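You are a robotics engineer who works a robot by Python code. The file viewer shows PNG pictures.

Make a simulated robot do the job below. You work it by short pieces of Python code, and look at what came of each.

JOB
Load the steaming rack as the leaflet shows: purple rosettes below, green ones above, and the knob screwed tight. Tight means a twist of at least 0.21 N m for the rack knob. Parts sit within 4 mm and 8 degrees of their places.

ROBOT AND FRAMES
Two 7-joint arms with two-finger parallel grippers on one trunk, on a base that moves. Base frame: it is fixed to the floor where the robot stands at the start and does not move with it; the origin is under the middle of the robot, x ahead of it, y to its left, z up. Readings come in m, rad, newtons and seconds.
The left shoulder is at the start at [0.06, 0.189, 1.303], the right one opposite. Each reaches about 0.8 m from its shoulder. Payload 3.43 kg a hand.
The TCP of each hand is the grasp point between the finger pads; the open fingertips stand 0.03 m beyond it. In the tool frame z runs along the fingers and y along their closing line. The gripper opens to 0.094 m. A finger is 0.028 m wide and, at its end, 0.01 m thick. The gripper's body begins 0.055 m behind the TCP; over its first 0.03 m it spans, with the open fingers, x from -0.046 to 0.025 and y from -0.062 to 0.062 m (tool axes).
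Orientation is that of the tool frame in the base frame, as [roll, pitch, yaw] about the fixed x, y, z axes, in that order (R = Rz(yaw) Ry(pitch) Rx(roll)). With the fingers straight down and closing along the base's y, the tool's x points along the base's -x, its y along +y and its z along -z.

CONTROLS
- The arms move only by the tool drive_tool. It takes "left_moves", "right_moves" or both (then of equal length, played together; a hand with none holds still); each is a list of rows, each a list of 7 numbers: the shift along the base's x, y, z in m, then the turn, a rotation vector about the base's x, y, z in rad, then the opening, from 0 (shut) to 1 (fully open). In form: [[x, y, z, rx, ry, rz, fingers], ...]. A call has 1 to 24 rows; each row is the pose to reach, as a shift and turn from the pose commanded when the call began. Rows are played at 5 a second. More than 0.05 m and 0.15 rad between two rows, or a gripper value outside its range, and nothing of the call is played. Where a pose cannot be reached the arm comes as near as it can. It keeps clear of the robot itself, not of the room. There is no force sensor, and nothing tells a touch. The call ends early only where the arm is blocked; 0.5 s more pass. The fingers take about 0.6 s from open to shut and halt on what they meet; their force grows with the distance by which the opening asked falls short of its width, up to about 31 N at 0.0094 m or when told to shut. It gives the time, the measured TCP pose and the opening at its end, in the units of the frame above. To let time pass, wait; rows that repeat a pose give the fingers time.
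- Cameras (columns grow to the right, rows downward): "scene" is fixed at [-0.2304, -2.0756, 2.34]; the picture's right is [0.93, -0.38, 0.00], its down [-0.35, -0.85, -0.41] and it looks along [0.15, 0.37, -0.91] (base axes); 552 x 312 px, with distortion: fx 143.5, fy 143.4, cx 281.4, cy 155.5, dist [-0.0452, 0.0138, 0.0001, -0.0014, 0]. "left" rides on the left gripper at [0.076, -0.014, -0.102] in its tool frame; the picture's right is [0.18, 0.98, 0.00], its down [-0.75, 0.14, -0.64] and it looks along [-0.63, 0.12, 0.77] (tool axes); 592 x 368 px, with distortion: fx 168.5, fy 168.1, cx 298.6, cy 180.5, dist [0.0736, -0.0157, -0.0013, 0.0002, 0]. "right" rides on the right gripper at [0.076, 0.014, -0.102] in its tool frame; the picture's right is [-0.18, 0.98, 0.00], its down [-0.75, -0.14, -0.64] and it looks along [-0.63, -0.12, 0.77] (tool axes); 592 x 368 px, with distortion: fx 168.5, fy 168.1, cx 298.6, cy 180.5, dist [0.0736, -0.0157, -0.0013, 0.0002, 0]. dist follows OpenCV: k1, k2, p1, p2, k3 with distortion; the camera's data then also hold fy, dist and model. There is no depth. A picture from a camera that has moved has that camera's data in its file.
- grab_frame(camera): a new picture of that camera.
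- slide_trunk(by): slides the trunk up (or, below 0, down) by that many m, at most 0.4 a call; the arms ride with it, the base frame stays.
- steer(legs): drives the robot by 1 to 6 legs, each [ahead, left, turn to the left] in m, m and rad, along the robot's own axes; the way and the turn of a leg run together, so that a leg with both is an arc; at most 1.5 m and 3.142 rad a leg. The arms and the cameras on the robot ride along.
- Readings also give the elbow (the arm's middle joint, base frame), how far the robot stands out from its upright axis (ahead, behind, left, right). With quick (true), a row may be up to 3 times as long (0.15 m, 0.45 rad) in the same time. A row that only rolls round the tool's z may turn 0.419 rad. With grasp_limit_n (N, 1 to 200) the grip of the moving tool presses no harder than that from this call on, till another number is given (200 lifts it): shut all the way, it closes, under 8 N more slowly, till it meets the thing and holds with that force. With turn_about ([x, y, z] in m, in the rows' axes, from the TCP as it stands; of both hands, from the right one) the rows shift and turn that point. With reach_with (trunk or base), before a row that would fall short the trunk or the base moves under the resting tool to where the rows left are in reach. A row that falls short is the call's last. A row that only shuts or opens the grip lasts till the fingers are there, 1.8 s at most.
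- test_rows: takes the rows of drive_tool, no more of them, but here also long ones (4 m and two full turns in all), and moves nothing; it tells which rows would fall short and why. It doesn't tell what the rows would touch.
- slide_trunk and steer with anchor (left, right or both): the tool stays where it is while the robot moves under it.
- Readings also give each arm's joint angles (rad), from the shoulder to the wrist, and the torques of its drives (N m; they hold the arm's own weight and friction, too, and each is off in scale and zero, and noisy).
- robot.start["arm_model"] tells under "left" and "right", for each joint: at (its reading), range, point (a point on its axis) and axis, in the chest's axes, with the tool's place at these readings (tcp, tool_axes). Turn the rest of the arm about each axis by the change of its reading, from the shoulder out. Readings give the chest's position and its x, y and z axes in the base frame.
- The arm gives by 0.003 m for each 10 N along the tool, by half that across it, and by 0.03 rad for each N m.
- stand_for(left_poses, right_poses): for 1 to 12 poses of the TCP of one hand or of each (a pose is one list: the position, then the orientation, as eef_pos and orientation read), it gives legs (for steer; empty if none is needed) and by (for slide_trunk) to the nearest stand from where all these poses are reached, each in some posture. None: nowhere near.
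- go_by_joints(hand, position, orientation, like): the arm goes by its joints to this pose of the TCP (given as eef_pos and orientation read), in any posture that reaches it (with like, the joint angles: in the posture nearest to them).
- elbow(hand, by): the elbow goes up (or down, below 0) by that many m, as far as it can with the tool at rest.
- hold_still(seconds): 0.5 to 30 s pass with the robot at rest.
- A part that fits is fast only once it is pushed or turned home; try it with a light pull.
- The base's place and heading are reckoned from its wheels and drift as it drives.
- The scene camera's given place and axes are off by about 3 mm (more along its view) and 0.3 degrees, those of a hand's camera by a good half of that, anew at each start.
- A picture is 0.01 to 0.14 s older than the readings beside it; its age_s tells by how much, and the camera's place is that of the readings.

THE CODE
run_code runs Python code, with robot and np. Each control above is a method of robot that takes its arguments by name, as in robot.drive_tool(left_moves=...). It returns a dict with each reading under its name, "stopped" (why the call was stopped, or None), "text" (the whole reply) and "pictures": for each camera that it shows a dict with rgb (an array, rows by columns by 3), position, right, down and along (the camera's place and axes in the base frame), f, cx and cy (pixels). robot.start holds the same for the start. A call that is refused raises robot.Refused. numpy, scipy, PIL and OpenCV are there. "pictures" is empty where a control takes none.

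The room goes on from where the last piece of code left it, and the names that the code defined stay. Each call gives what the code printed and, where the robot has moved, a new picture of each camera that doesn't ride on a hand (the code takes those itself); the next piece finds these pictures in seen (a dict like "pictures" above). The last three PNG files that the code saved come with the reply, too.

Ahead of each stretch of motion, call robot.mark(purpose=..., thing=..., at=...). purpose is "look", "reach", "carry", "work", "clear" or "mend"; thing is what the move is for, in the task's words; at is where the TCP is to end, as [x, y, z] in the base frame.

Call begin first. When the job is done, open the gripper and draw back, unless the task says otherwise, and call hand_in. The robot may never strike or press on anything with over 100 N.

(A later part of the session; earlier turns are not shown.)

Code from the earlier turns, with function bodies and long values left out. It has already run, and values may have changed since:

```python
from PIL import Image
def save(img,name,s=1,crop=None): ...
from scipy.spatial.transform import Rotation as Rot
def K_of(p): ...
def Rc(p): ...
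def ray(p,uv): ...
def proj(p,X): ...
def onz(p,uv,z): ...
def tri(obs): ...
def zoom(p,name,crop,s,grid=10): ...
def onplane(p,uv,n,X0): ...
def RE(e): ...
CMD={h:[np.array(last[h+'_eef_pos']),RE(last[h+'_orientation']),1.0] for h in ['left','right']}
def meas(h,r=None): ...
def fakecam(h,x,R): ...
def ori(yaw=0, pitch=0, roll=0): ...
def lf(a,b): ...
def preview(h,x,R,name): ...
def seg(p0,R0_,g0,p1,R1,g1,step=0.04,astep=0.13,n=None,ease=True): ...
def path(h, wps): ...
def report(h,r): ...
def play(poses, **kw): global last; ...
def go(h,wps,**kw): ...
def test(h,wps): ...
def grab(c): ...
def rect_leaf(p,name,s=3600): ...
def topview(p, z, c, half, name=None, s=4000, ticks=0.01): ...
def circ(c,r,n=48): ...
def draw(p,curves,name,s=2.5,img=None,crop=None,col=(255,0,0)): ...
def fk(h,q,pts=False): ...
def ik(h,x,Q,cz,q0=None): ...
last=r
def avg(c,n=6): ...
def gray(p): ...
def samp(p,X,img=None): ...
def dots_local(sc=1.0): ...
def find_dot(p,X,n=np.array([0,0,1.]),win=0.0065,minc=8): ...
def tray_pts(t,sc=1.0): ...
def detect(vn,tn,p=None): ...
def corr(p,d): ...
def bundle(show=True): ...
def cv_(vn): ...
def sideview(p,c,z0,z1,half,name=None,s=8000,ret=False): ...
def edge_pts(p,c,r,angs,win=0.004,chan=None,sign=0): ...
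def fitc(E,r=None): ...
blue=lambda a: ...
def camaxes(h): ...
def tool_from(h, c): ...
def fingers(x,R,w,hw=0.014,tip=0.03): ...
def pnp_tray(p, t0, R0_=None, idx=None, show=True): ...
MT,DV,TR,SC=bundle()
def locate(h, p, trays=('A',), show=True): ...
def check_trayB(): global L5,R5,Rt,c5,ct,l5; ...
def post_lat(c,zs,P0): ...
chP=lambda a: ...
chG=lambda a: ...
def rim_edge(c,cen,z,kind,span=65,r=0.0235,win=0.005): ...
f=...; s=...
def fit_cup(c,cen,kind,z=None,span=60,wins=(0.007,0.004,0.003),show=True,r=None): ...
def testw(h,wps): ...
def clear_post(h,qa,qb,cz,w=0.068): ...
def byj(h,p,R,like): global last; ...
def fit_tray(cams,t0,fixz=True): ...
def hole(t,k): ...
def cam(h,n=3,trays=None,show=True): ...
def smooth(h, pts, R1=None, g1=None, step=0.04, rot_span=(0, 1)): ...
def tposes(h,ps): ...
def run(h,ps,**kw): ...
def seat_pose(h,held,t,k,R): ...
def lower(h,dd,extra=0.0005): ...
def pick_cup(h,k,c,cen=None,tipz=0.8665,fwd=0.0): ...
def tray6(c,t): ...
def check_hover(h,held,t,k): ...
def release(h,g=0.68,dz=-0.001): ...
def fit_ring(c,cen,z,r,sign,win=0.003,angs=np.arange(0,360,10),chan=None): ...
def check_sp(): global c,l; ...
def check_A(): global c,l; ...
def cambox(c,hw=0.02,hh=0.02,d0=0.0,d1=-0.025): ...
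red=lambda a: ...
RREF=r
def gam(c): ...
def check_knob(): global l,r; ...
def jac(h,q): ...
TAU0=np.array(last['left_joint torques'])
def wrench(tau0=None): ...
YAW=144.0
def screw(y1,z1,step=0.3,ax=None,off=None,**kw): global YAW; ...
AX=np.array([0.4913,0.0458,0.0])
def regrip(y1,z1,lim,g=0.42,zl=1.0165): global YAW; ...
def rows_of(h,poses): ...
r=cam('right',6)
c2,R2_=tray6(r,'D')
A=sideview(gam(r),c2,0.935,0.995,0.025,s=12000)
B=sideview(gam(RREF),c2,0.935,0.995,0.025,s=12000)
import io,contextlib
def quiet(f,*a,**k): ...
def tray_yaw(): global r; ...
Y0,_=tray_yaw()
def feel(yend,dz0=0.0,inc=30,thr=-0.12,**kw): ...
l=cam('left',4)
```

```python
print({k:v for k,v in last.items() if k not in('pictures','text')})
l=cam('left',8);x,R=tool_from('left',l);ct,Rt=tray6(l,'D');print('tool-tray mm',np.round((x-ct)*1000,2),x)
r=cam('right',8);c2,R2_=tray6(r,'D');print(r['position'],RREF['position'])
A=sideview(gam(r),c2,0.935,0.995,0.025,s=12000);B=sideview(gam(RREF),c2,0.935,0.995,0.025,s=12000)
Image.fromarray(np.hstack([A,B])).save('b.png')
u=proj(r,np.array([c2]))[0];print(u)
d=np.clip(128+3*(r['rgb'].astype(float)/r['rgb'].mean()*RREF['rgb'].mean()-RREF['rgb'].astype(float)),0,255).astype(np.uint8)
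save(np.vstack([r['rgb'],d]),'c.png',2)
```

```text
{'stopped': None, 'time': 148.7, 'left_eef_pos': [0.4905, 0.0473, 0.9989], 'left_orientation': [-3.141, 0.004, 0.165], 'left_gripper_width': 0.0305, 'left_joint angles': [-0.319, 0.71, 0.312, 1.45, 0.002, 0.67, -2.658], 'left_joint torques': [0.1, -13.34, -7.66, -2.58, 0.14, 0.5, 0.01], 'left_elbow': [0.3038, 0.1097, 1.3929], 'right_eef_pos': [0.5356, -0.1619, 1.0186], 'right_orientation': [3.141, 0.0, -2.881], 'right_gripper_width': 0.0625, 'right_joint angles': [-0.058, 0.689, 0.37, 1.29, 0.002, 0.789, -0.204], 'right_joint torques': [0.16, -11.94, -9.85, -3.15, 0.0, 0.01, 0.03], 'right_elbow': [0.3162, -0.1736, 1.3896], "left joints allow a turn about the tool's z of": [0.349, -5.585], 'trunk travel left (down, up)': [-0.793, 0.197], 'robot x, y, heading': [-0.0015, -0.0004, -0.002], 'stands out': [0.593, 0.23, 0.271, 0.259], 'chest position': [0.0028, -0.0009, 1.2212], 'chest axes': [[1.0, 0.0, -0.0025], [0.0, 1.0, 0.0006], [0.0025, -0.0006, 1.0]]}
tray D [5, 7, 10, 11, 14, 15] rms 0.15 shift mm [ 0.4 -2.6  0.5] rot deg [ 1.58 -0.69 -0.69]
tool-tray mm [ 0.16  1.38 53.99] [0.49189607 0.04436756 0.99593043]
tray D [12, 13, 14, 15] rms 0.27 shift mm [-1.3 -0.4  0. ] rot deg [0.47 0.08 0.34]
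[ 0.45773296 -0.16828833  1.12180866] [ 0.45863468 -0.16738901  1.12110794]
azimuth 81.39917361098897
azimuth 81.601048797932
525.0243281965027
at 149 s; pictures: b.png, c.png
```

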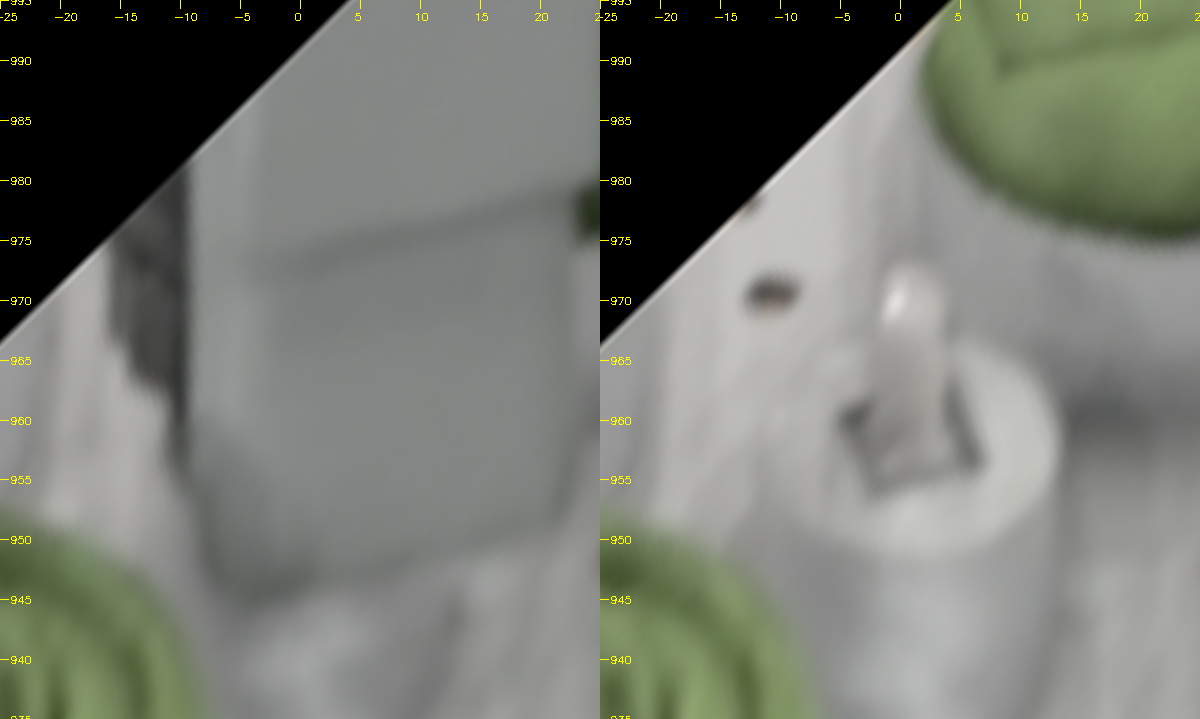

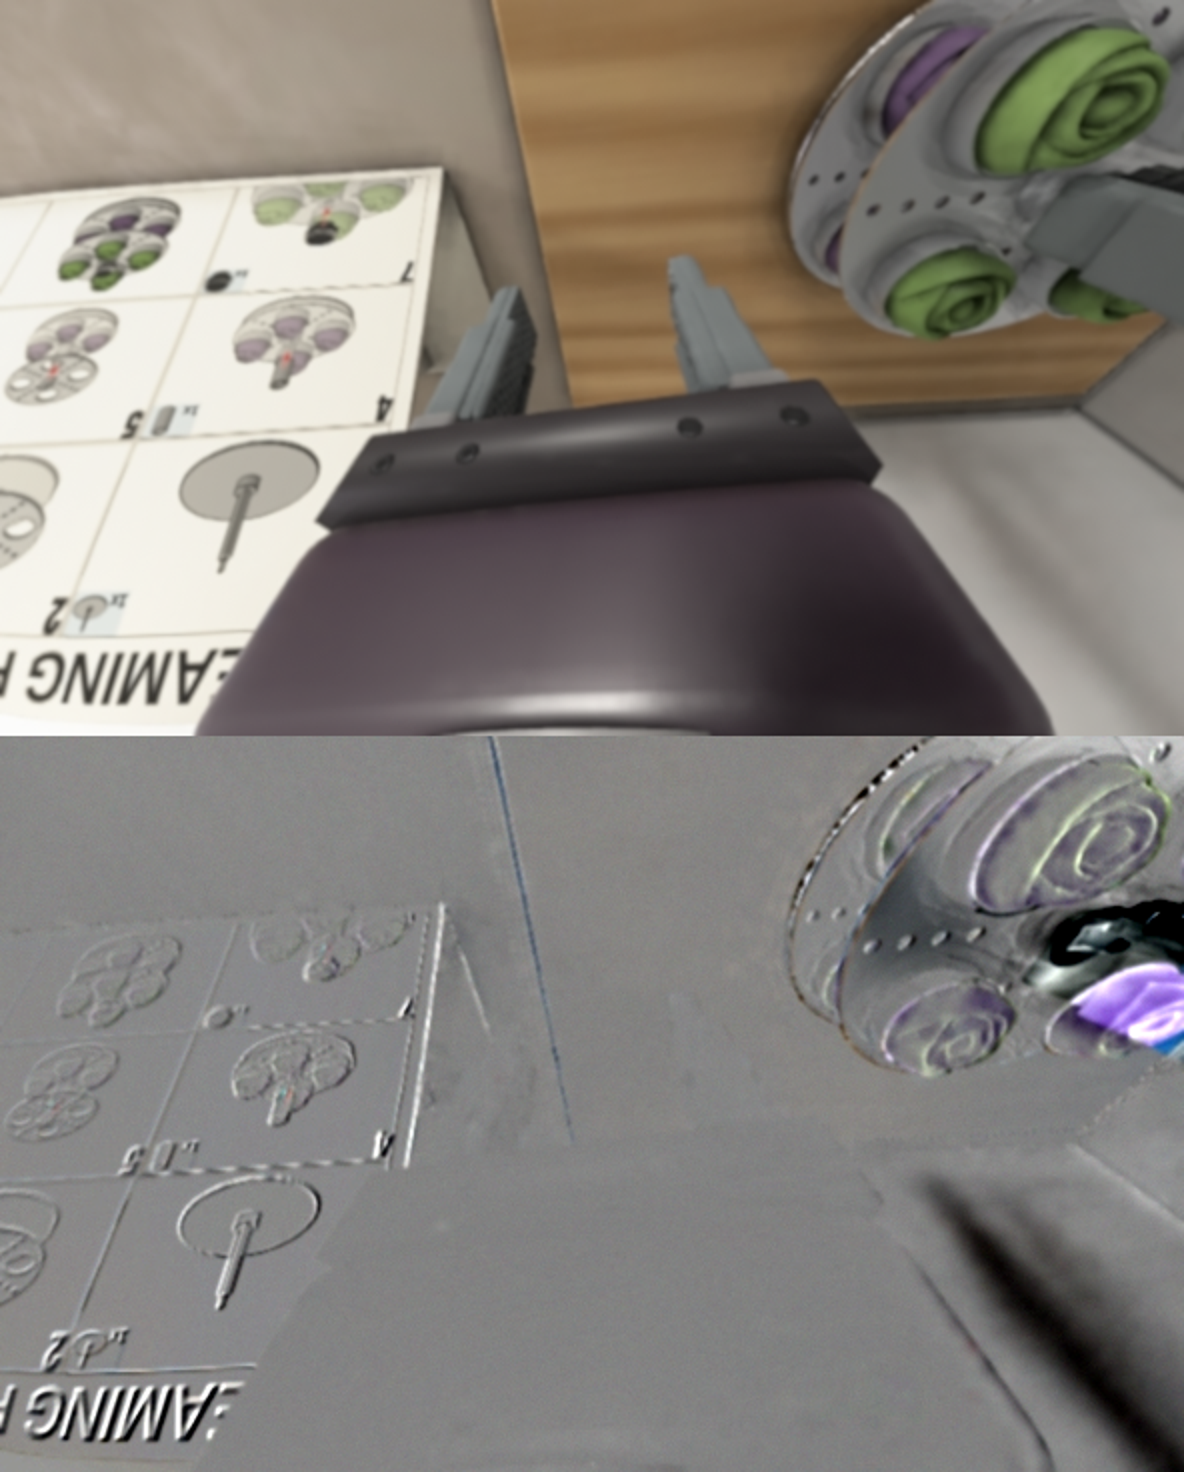

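```python
robot.mark(purpose='reach',thing='rack knob',at=[0.4913,0.0458,0.998])
regrip(99.5,0.9980,11)
w0=wrench();Y0,_=tray_yaw();print(Y0)
l=cam('left',6);x,R=tool_from('left',l);ct,Rt=tray6(l,'D');print('tool-tray mm',np.round((x-ct)*1000,2),x)
r=cam('right',8);c2,R2_=tray6(r,'D')
A=sideview(gam(r),c2,0.935,0.995,0.025,s=12000);B=sideview(gam(RREF),c2,0.935,0.995,0.025,s=12000)
Image.fromarray(np.hstack([A,B])).save('b.png')
if abs(last['left_gripper_width']-0.0307)<0.0012 and not last['stopped']:
    robot.mark(purpose='work',thing='rack knob',at=[0.4913,0.0458,0.997])
    feel(-170.5,dz0=0.0022,thr=-0.11,grasp_limit_n=11)
l=cam('left',4);zoom(gam(l),'a.png',(190,50,410,210),6)
x,R=tool_from('left',l);ct,Rt=tray6(l,'D');print('tool-tray mm',np.round((x-ct)*1000,2),x)
```

```text
19
left t 153.9 at [0.4909 0.0462 0.9987] err mm [-0.4  0.4  0.7] rot err deg [ 0.15  0.12 -0.29] w 0.0308 stopped None
torques [-0.25, -15.01, -9.65, -4.2, 0.03, -0.12, 0.05] hand exerts F [0.6 0.7 0.3] Mz 0.085
0.20019666989324228
tray D [0, 2, 3, 6, 7, 10, 11] rms 0.36 shift mm [0.7 0.3 1.1] rot deg [-0.86 -0.13  0.25]
tool-tray mm [ 0.13 -0.95 54.95] [0.49208815 0.04491858 0.9974066 ]
tray D [12, 13, 14, 15] rms 0.27 shift mm [-1.2 -0.4  0. ] rot deg [0.35 0.06 0.18]
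azimuth 81.31007212263312
azimuth 81.57221237125663
yaw 69.5 t 154.7 z 0.9986 t7 -0.03 F [ 1.9  2.3 -2.3] Mz 0.015 roterr -0.08 w 0.0308 tray 0.35 [0.4898 0.0457 0.9409]
yaw 39.5 t 155.7 z 0.9985 t7 0.01 F [-0.1  0.7 -4.7] Mz 0.052 roterr -0.33 w 0.0308 tray 0.0 [0.4901 0.0452 0.9413]
yaw 9.5 t 156.5 z 0.9984 t7 -0.02 F [ 1.8 -0.6 -3.7] Mz 0.028 roterr -0.13 w 0.0308 tray -0.03 [0.4902 0.0452 0.9414]
yaw -20.5 t 157.3 z 0.9983 t7 0.01 F [ 1.6 -0.2 -4.5] Mz 0.059 roterr -0.16 w 0.0308 tray 0.98 [0.4899 0.0473 0.9398]
yaw -50.5 t 158.1 z 0.9981 t7 -0.08 F [ 1.5 -0.5 -3.8] Mz -0.037 roterr -0.3 w 0.0308 tray -0.05 [0.4902 0.0453 0.9415]
yaw -80.5 t 158.8 z 0.998 t7 -0.02 F [-0.4  1.2 -3.7] Mz 0.016 roterr -0.09 w 0.0308 tray 0.17 [0.49   0.0452 0.9416]
yaw -110.5 t 159.5 z 0.9979 t7 -0.02 F [-0.6  0.6 -6.4] Mz 0.02 roterr -0.11 w 0.0308 tray -0.0 [0.4901 0.0452 0.9414]
yaw -140.5 t 160.2 z 0.9978 t7 -0.01 F [-1.4  1.3 -3.7] Mz 0.029 roterr -0.25 w 0.0308 tray 0.09 [0.4901 0.0452 0.9415]
yaw -170.5 t 161.0 z 0.9977 t7 -0.03 F [-2.  -1.3 -4.6] Mz 0.004 roterr 0.01 w 0.0308 tray 1.27 [0.4898 0.0481 0.9391]
tray D [3, 5, 6, 7, 10, 11, 14, 15] rms 0.38 shift mm [ 0.2 -0.5  2.1] rot deg [ 0.31 -0.7  -0.77]
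tool-tray mm [ 0.53  0.4  54.16] [0.4920556  0.04548082 0.99762848]
at 161 s; pictures: scene, b.png, a.png
```

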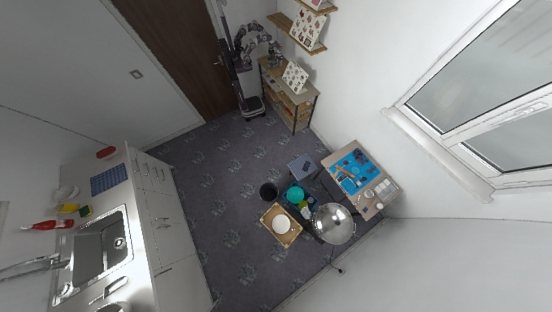

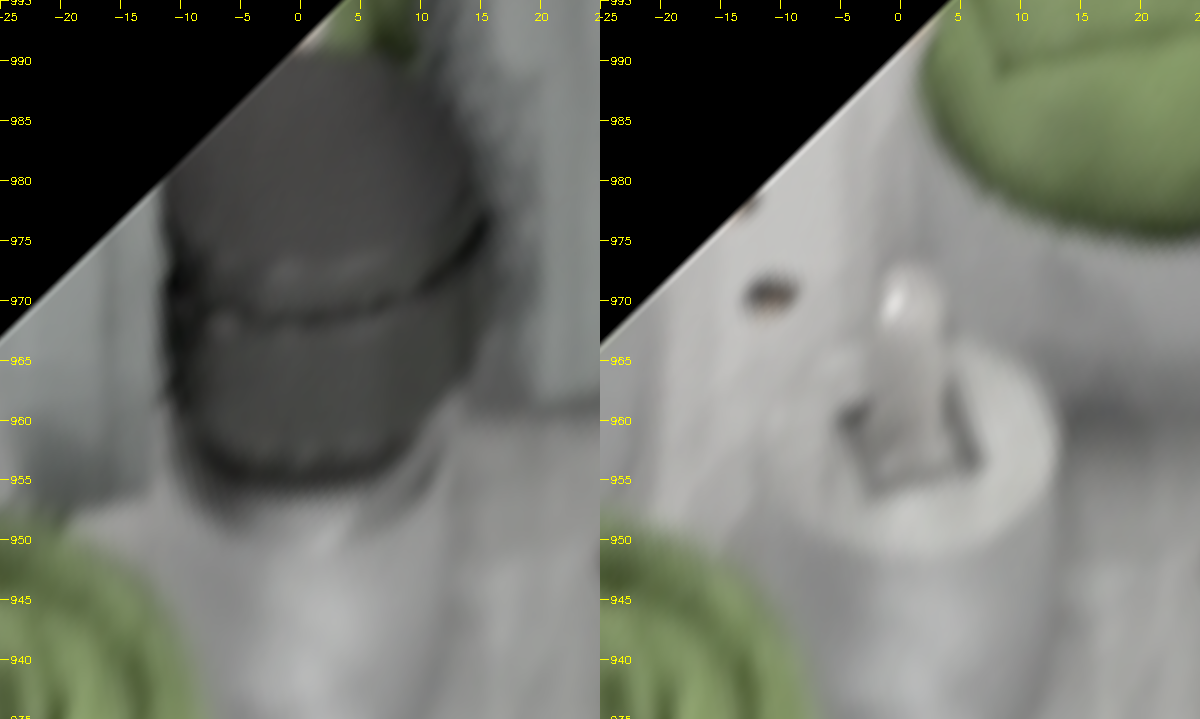

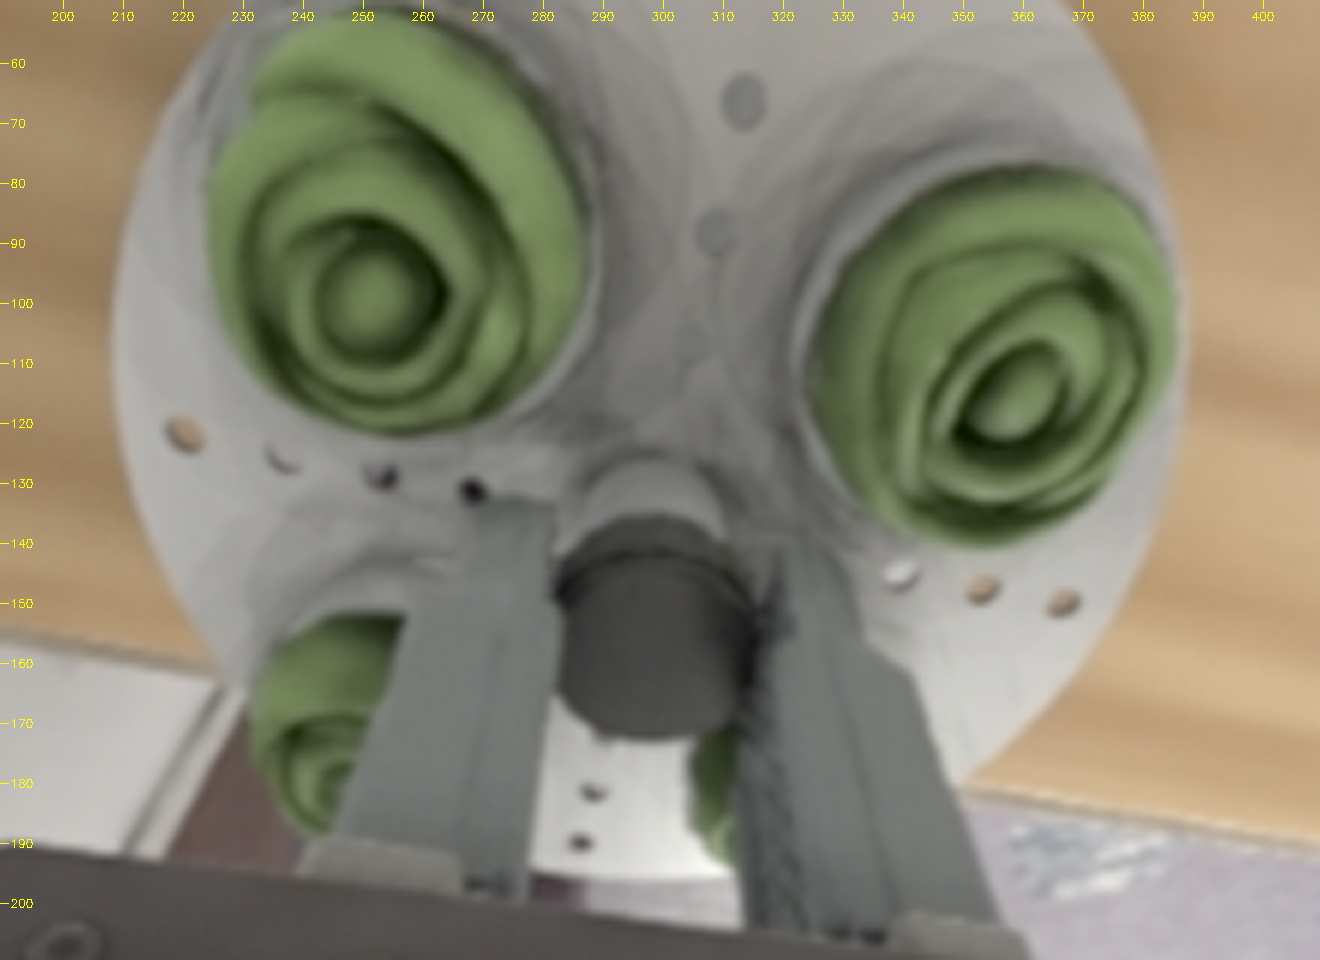

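```python
def tray_yaw():
    global r
    r=cam('right',3);c2,R2_=quiet(tray6,r,'D');return np.degrees((R2_*Rot.from_euler('z',-TR['D'][3])).as_rotvec()[2]),c2
robot.mark(purpose='reach',thing='rack knob',at=[0.4913,0.0458,0.997])
regrip(99.5,0.9972,11)
w0=wrench();Y0,_=tray_yaw();print(Y0)
l=cam('left',6);x,R=tool_from('left',l);ct,Rt=tray6(l,'D');print('tool-tray mm',np.round((x-ct)*1000,2),x)
r=cam('right',10);c2,R2_=tray6(r,'D');RK3=r
A=sideview(gam(r),c2,0.935,0.995,0.025,s=12000);B=sideview(gam(RREF),c2,0.935,0.995,0.025,s=12000)
Image.fromarray(np.hstack([A,B])).save('b.png')
if abs(last['left_gripper_width']-0.0307)<0.0012 and not last['stopped']:
    robot.mark(purpose='work',thing='rack knob',at=[0.4913,0.0458,0.996])
    feel(-170.5,dz0=0.0022,thr=-0.11,grasp_limit_n=11)
l=cam('left',4);zoom(gam(l),'a.png',(190,50,410,210),6)
x,R=tool_from('left',l);ct,Rt=tray6(l,'D');print('tool-tray mm',np.round((x-ct)*1000,2),x)
```

```text
19
left t 166.6 at [0.4904 0.0461 0.9986] err mm [-0.9  0.3  1.4] rot err deg [0.23 0.36 0.11] w 0.0308 stopped None
torques [-0.3, -14.72, -10.07, -4.61, -0.04, -0.1, 0.02] hand exerts F [0.7 0.9 1.3] Mz 0.053
0.09125342559228972
tray D [0, 2, 3, 6, 7, 10, 11] rms 0.32 shift mm [-0.2 -0.8  0.8] rot deg [-0.5  -0.02  0.27]
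tool-tray mm [ 0.3  -1.33 54.39] [0.49142579 0.04346105 0.99656112]
tray D [12, 13, 14, 15] rms 0.31 shift mm [-1.1 -0.4 -0. ] rot deg [0.39 0.06 0.11]
azimuth 81.3089930594628
azimuth 81.54482061197515
yaw 69.5 t 167.5 z 0.9985 t7 -0.04 F [ 0.3  2.8 -3.6] Mz 0.004 roterr -0.2 w 0.0308 tray 0.53 [0.4902 0.0466 0.9417]
yaw 39.5 t 168.3 z 0.9976 t7 -0.01 F [ 1.3  0.  -3.1] Mz 0.03 roterr -0.1 w 0.0308 tray 0.02 [0.4911 0.0446 0.9409]
yaw 9.5 t 169.0 z 0.9975 t7 -0.03 F [ 2.3  0.7 -4.2] Mz 0.002 roterr -0.24 w 0.0308 tray 0.1 [0.4914 0.0445 0.9408]
yaw -20.5 t 169.9 z 0.9977 t7 -0.04 F [ 1.8 -0.5 -5.2] Mz 0.005 roterr -0.45 w 0.0308 tray 1.28 [0.4909 0.0465 0.939 ]
yaw -50.5 t 170.6 z 0.9976 t7 -0.02 F [ 1.6  0.1 -3.6] Mz 0.02 roterr -0.13 w 0.0308 tray 0.12 [0.4911 0.0445 0.9409]
yaw -80.5 t 171.3 z 0.9974 t7 -0.01 F [ 0.9  0.6 -3.2] Mz 0.031 roterr -0.09 w 0.0308 tray 0.19 [0.4911 0.0445 0.941 ]
yaw -110.5 t 172.0 z 0.9973 t7 0.0 F [ 0.2  0.9 -2. ] Mz 0.039 roterr -0.29 w 0.0308 tray 0.1 [0.4912 0.0444 0.9409]
yaw -140.5 t 172.7 z 0.9971 t7 -0.01 F [ 1.4  0.7 -5.3] Mz 0.028 roterr -0.08 w 0.0308 tray 0.11 [0.4913 0.0444 0.9408]
yaw -170.5 t 173.5 z 0.997 t7 -0.03 F [-0.5  0.9 -4.9] Mz 0.005 roterr -0.5 w 0.0308 tray 0.15 [0.4912 0.0445 0.9408]
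tray D [5, 7, 10, 11, 14, 15] rms 0.12 shift mm [-1.3 -1.1  1.5] rot deg [ 1.71 -0.68 -1.1 ]
tool-tray mm [ 0.88  1.3  53.47] [0.49090286 0.04582951 0.996348  ]
at 173 s; pictures: scene, b.png, a.png
```

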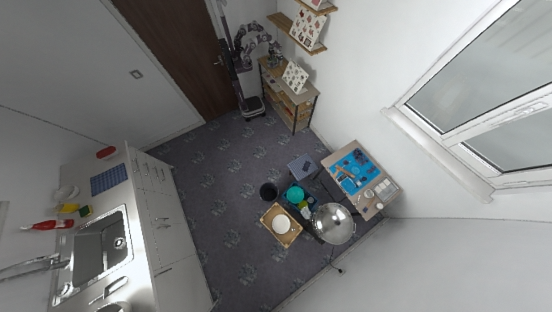

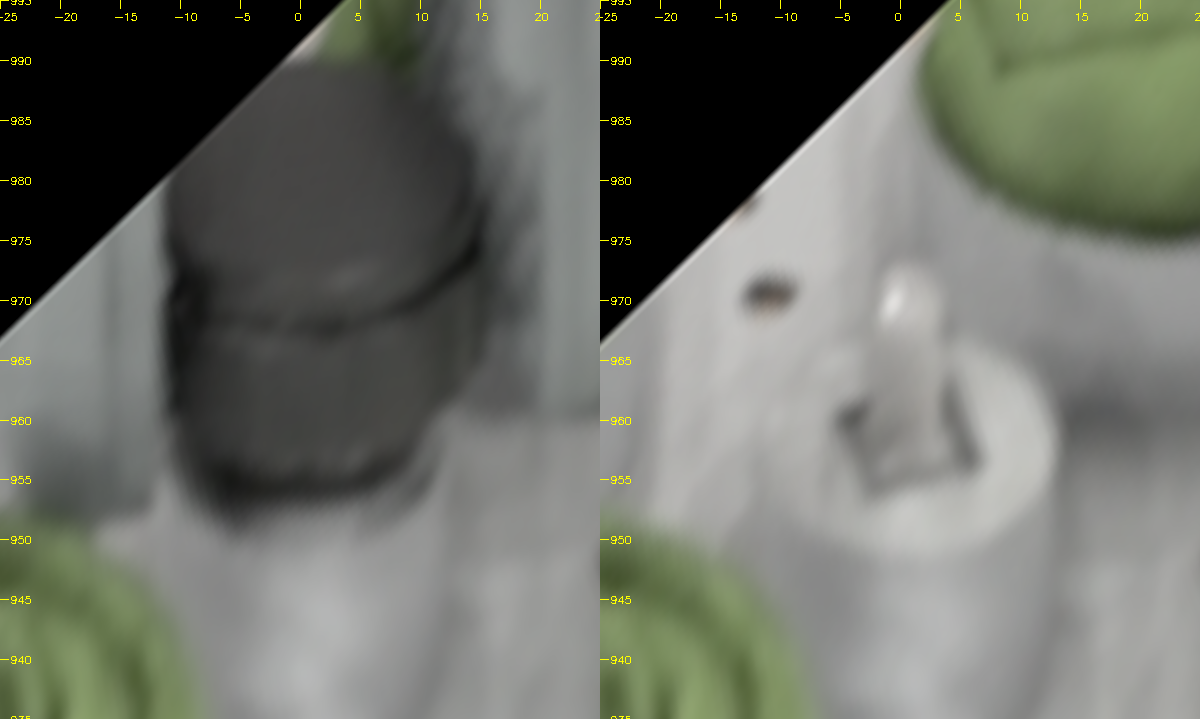

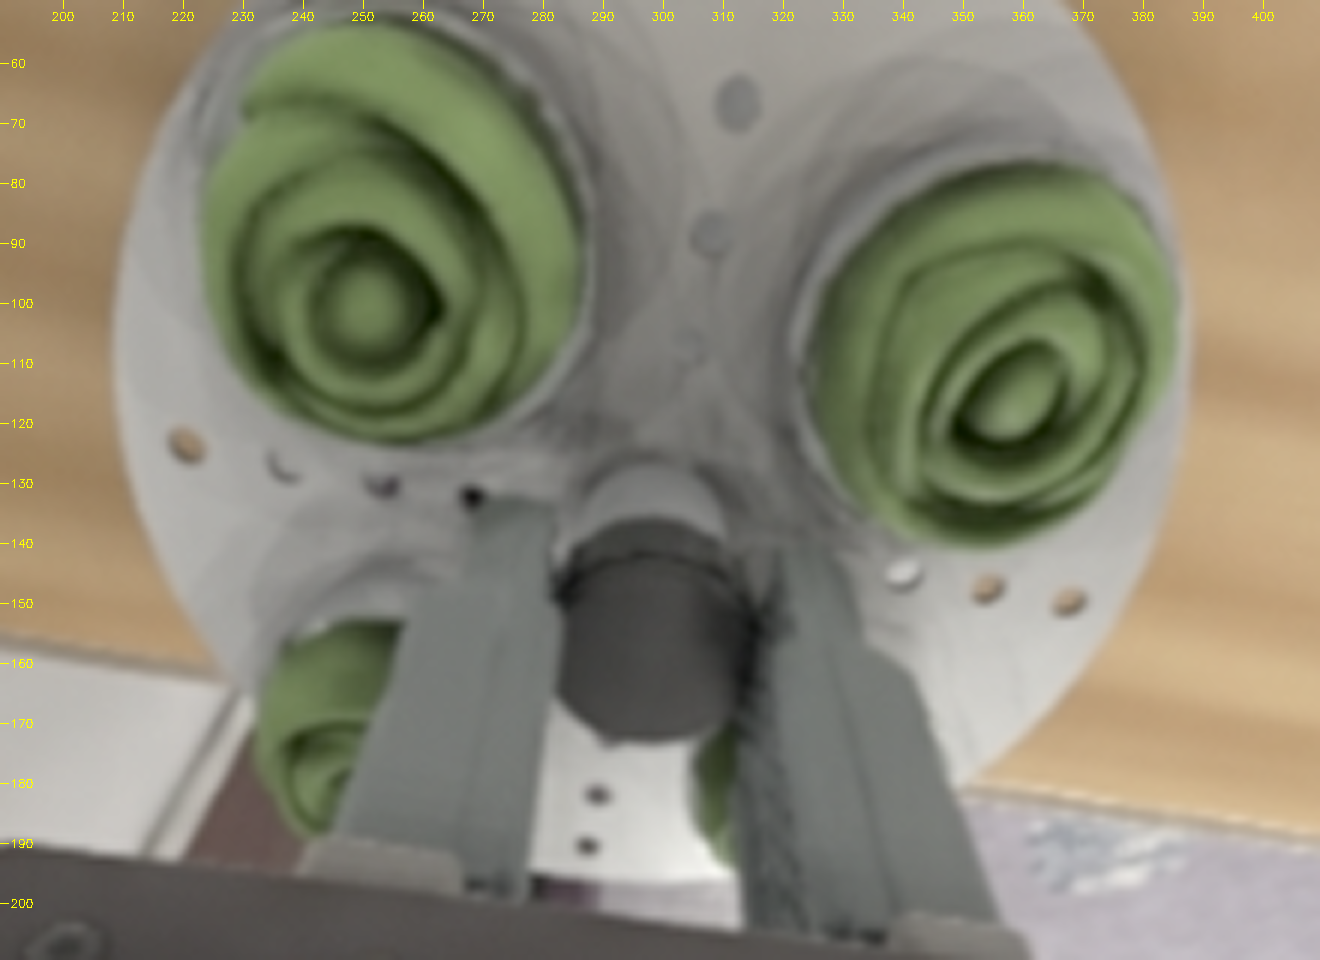

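```python
def prof(p,name=None):
    c2,_=quiet(tray6,p,'D');im=quiet(sideview,p,c2,0.935+c2[2]-0.9414,0.995+c2[2]-0.9414,0.025,s=12000).astype(float).mean(2)
    z=995-np.arange(im.shape[0])/12
    return z,im[:,300-30:300+30].mean(1),im
z,a,im=prof(RK3);z,b,im2=prof(RREF)
for k in range(len(z)):
    if 943<=z[k]<=960 and k%6==0: print(round(z[k],1),round(a[k]),round(b[k]))
def st(im,lo,hi): return np.clip((im-lo)/(hi-lo)*255,0,255).astype(np.uint8)
Image.fromarray(np.hstack([st(im,20,170),st(im2,90,190)])).save('b.png')
```

```text
960.0 32 96
959.5 32 96
959.0 33 97
958.5 33 99
958.0 33 101
957.5 34 102
957.0 34 100
956.5 32 97
956.0 28 95
955.5 24 98
955.0 20 107
954.5 18 121
954.0 21 134
953.5 29 143
953.0 40 148
952.5 54 150
952.0 67 150
951.5 77 150
951.0 84 149
950.5 89 147
950.0 94 142
949.5 100 137
949.0 105 131
948.5 110 127
948.0 114 125
947.5 118 126
947.0 120 127
946.5 123 129
946.0 125 130
945.5 126 131
945.0 127 131
944.5 127 130
944.0 127 129
943.5 126 129
943.0 126 129
Traceback (most recent call last):
  File "code92", line 9, in <module>
    Image.fromarray(np.hstack([st(im,20,170),st(im2,90,190)])).save('b.png')
                    ~~~~~~~~~^^^^^^^^^^^^^^^^^^^^^^^^^^^^^^^^
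ValueError: all the input array dimensions except for the concatenation axis must match exactly, but along dimension 0, the array at index 0 has size 719 and the array at index 1 has size 720
at 173 s; pictures: none, as the robot has not moved
```

```python
def edge(p):
    z,a,im=prof(p);m=(z<956)&(z>945);zz=z[m];aa=a[m];i=aa.argmin();j=i+np.argmax(aa[i:]>60);return zz[j],im
print(edge(RK3)[0])
robot.mark(purpose='reach',thing='rack knob',at=[0.4913,0.0458,0.996])
regrip(99.5,0.9964,11)
w0=wrench();Y0,_=tray_yaw();print(Y0)
r=cam('right',10);RK4=r;e,im=edge(r);print('edge',e)
Image.fromarray(np.hstack([st(im,20,170)[:715],st(im2,90,190)[:715]])).save('b.png')
if abs(last['left_gripper_width']-0.0307)<0.0012 and not last['stopped']:
    robot.mark(purpose='work',thing='rack knob',at=[0.4913,0.0458,0.995])
    if e>951.2:
        feel(9.5,dz0=0.0022,inc=90,thr=-0.11)
        if last['left_joint torques'][6]>-0.11: feel(-170.5,thr=-0.11)
    else: feel(-170.5,dz0=0.0022,thr=-0.11)
l=cam('left',4);zoom(gam(l),'a.png',(190,50,410,210),6)
```

```text
952.25
19
left t 179.0 at [0.4915 0.0482 0.9974] err mm [0.2 2.4 1. ] rot err deg [ 0.13  0.29 -0.06] w 0.0308 stopped None
torques [0.2, -16.03, -11.12, -5.35, 0.04, -0.05, 0.04] hand exerts F [0.5 0.9 4.8] Mz 0.083
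0.37228063145962703
edge 950.0833333333334
yaw 69.5 t 179.8 z 0.9973 t7 -0.03 F [-2.8 -1.8  3.2] Mz 0.022 roterr -0.14 w 0.0308 tray -0.06 [0.4908 0.0451 0.9415]
yaw 39.5 t 180.6 z 0.9962 t7 -0.03 F [-3.  -1.3  2.7] Mz 0.012 roterr 0.01 w 0.0308 tray -0.05 [0.4907 0.0452 0.9417]
yaw 9.5 t 181.5 z 0.9961 t7 -0.05 F [-1.9  0.5 -1.9] Mz 0.001 roterr -0.3 w 0.0308 tray 0.01 [0.4908 0.0451 0.9415]
yaw -20.5 t 182.2 z 0.9962 t7 -0.07 F [-4.3  1.4 -1.6] Mz -0.013 roterr 0.13 w 0.0308 tray 0.05 [0.4907 0.045  0.9414]
yaw -50.5 t 183.0 z 0.9961 t7 -0.01 F [-3.7  4.3 -0.7] Mz 0.039 roterr -0.18 w 0.0308 tray -0.13 [0.4902 0.0459 0.9421]
yaw -80.5 t 183.8 z 0.9948 t7 -0.09 F [-0.8  3.3 -2.1] Mz -0.047 roterr -0.21 w 0.0308 tray 0.31 [0.49   0.0464 0.9415]
yaw -110.5 t 184.7 z 0.9947 t7 0.0 F [-0.9  3.8 -2. ] Mz 0.036 roterr -0.23 w 0.0308 tray -0.18 [0.4904 0.0459 0.9421]
yaw -140.5 t 185.4 z 0.9962 t7 -0.03 F [ 0.7  3.2 -0.1] Mz 0.011 roterr 0.03 w 0.0308 tray -0.15 [0.49   0.0459 0.9421]
yaw -170.5 t 186.1 z 0.9962 t7 -0.07 F [ 1.1  3.1 -1.6] Mz -0.028 roterr 0.13 w 0.0308 tray -0.09 [0.4902 0.0458 0.942 ]
at 186 s; pictures: scene, b.png, a.png
```

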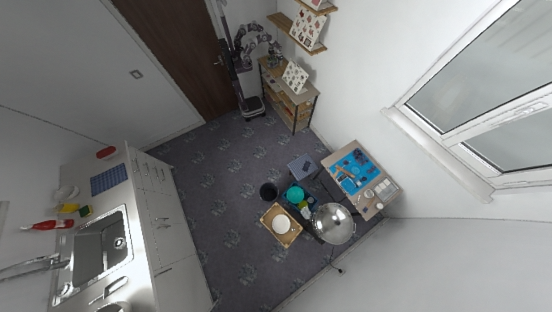

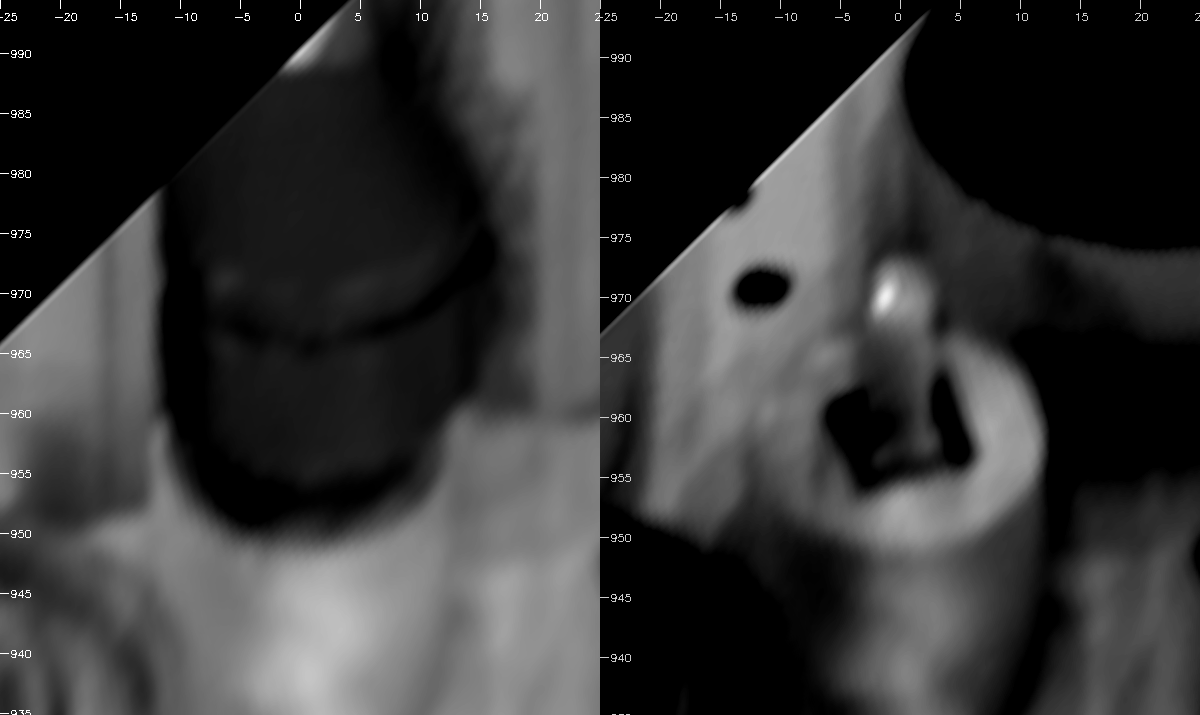

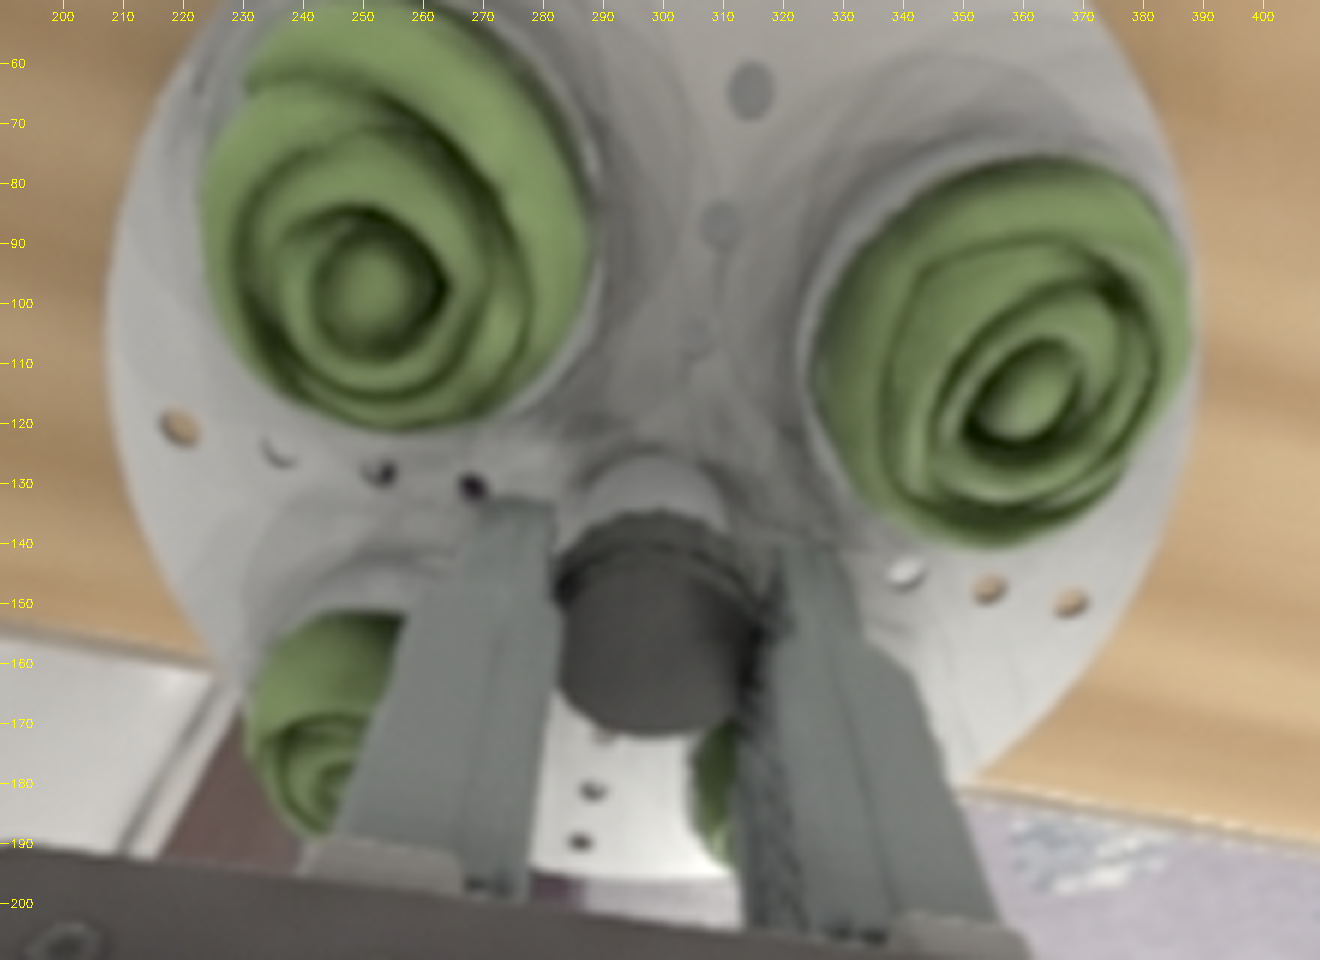

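```python
robot.mark(purpose='reach',thing='rack knob',at=[0.4913,0.0458,0.996])
regrip(99.5,0.9960,11)
w0=wrench();Y0,_=tray_yaw();print(Y0)
r=cam('right',10);RK5=r;e,im=edge(r);print('edge',e)
Image.fromarray(np.hstack([st(im,10,110)[:715],st(edge(RK4)[1],10,110)[:715]])).save('b.png')
if abs(last['left_gripper_width']-0.0307)<0.0012 and not last['stopped']:
    robot.mark(purpose='work',thing='rack knob',at=[0.4913,0.0458,0.995])
    feel(-170.5,dz0=0.0026,thr=-0.12)
l=cam('left',4);zoom(gam(l),'a.png',(190,50,410,210),6)
```

```text
19
left t 191.9 at [0.4912 0.0469 0.9977] err mm [-0.1  1.1  1.7] rot err deg [0.21 0.13 0.17] w 0.0308 stopped None
torques [0.16, -13.29, -8.05, -2.98, 0.19, 0.34, -0.05] hand exerts F [-1.8  0.4 -2. ] Mz 0.005
0.23142597136821752
edge 949.9166666666666
yaw 69.5 t 192.7 z 0.998 t7 -0.11 F [-1.9 -1.7 -8.8] Mz -0.062 roterr 0.26 w 0.031 tray -0.11 [0.4916 0.0454 0.9418]
yaw 39.5 t 193.5 z 0.9958 t7 -0.18 F [-1.8 -0.8 -5.6] Mz -0.141 roterr 0.53 w 0.031 tray -0.25 [0.4912 0.0456 0.9419]
at 193 s; pictures: scene, b.png, a.png
```

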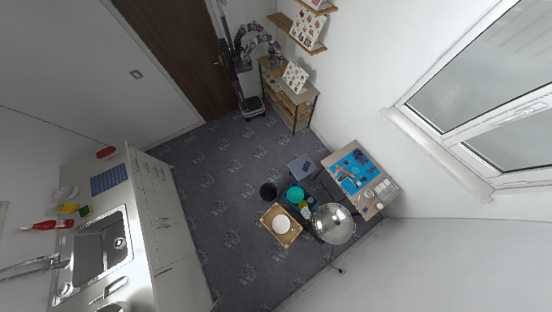

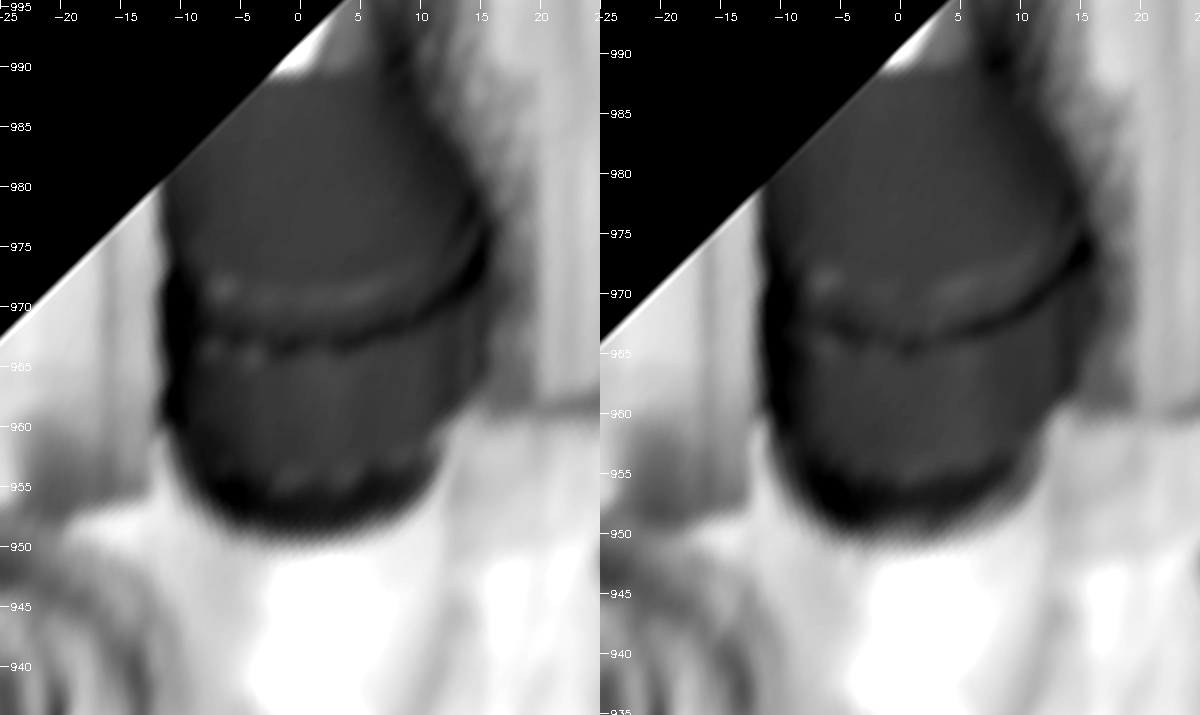

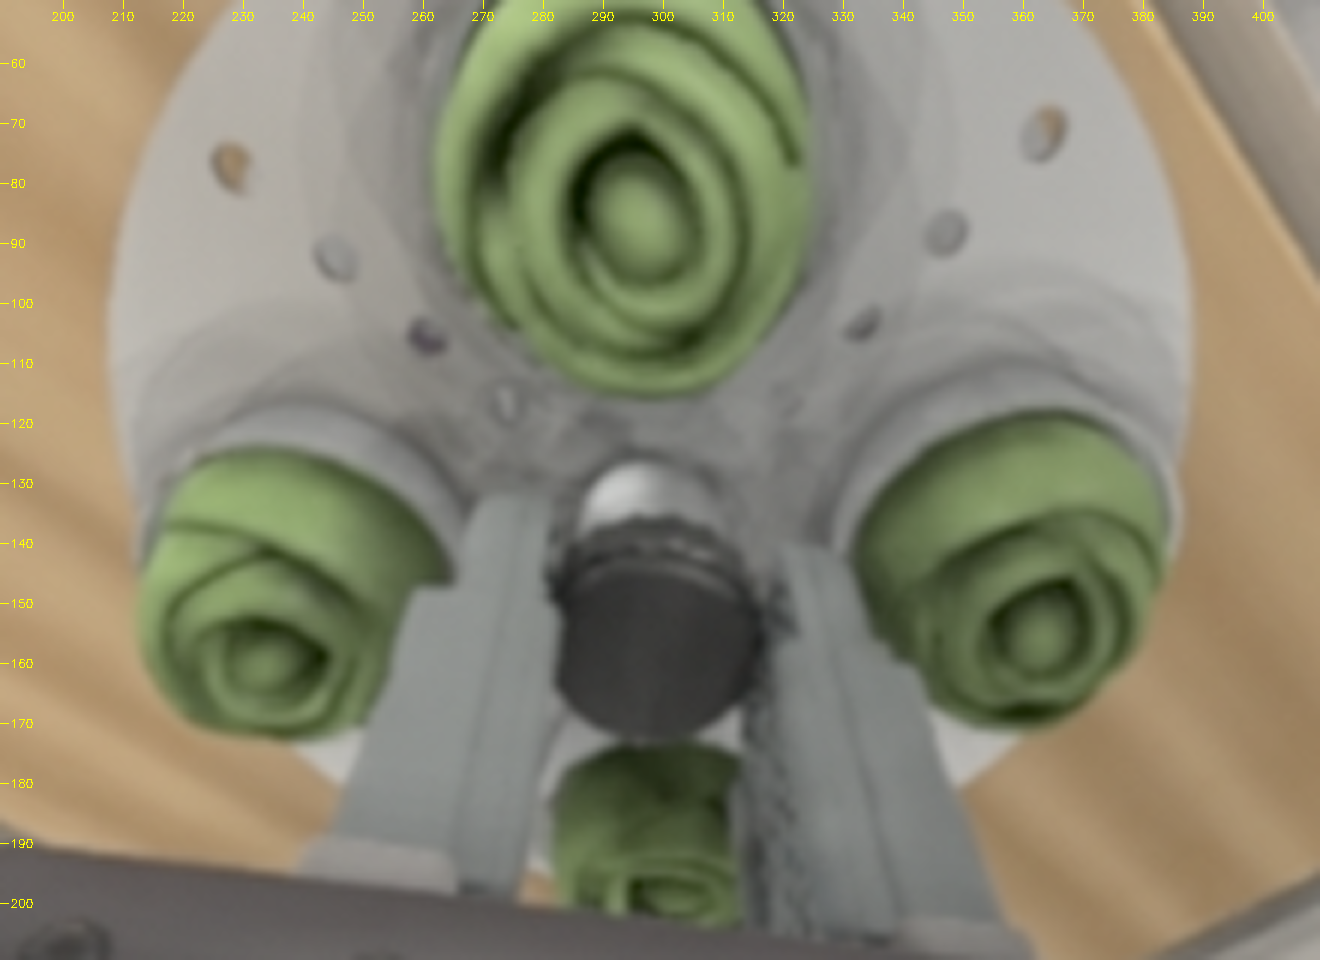

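```python
def t7avg(n=12):
    v=[]
    for i in range(n):
        f=robot.grab_frame(camera='right')
        v.append(f['left_joint torques'])
    v=np.array(v);return v.mean(0),v.std(0),f
m,s,f=t7avg();print(m.round(3),s.round(3),f['time'],f['left_orientation'],f['left_joint angles'],TAU0)
```

```text
Traceback (most recent call last):
  File "code95", line 7, in <module>
    m,s,f=t7avg();print(m.round(3),s.round(3),f['time'],f['left_orientation'],f['left_joint angles'],TAU0)
          ~~~~~^^
  File "code95", line 5, in t7avg
    v.append(f['left_joint torques'])
             ~^^^^^^^^^^^^^^^^^^^^^^
KeyError: 'left_joint torques'
at 193 s; pictures: none, as the robot has not moved
```

```python
f=robot.grab_frame(camera='right');print(f.keys(),f['text'][:600]);print(TAU0)
t=robot.test_rows(left_moves=[[0,0,0,0,0,-0.1,0]]);print(t.keys())
print(last['text'])
```

```text
dict_keys(['stopped', 'text', 'taken', 'pictures']) taken
[ -0.02 -15.23  -9.17  -4.14   0.14  -0.05  -0.05]
dict_keys(['stopped', 'text', 'every row is in reach', 'pictures'])
time: 193.5
left_eef_pos: [0.4912, 0.0458, 0.9958]
left_orientation: [-3.138, 0.008, -2.443]
left_gripper_width: 0.031
left_joint angles: [-0.323, 0.66, 0.457, 1.354, -0.01, 0.661, 1.028]
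left_joint torques: [-1.29, -10.84, -6.73, -2.77, 0.15, 0.32, -0.18]
left_elbow: [0.3042, 0.1099, 1.3948]
right_eef_pos: [0.5357, -0.1614, 1.0194]
right_orientation: [3.141, 0.0, -2.881]
right_gripper_width: 0.0625
right_joint angles: [-0.058, 0.705, 0.375, 1.283, 0.002, 0.777, -0.204]
right_joint torques: [0.02, -12.13, -9.82, -2.8, -0.01, -0.02, 0.01]
right_elbow: [0.3207, -0.173, 1.3937]
left joints allow a turn about the tool's z of: [4.014, -1.92]
trunk travel left (down, up): [-0.801, 0.189]
robot x, y, heading: [-0.0015, -0.0004, -0.002]
stands out: [0.584, 0.23, 0.272, 0.258]
chest position: [0.0024, 0.0003, 1.2285]
chest axes: [[1.0, 0.0, -0.0018], [0.0, 1.0, 0.0002], [0.0018, -0.0002, 1.0]]
at 193 s; pictures: scene
```

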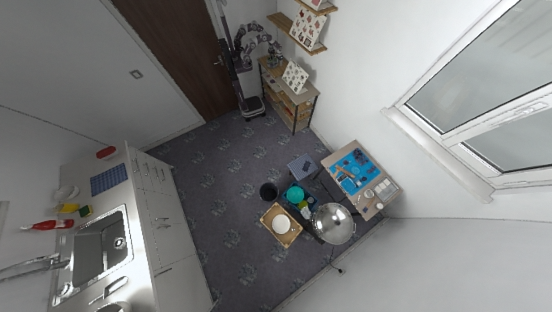

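```python
robot.mark(purpose='work',thing='rack knob',at=[0.4913,0.0458,0.995])
feel(9.5,inc=15,thr=-0.33,grasp_limit_n=16)
l=cam('left',4);zoom(gam(l),'a.png',(190,50,410,210),6)
```

```text
yaw 24.5 t 194.2 z 0.9957 t7 -0.11 F [-1.3  1.3 -4.6] Mz -0.078 roterr 0.4 w 0.0307 tray -0.4 [0.4912 0.0455 0.9418]
yaw 9.5 t 194.8 z 0.9956 t7 -0.21 F [-1.5  0.6 -3.3] Mz -0.169 roterr 0.56 w 0.0307 tray -0.61 [0.4913 0.0454 0.9416]
at 195 s; pictures: scene, a.png
```

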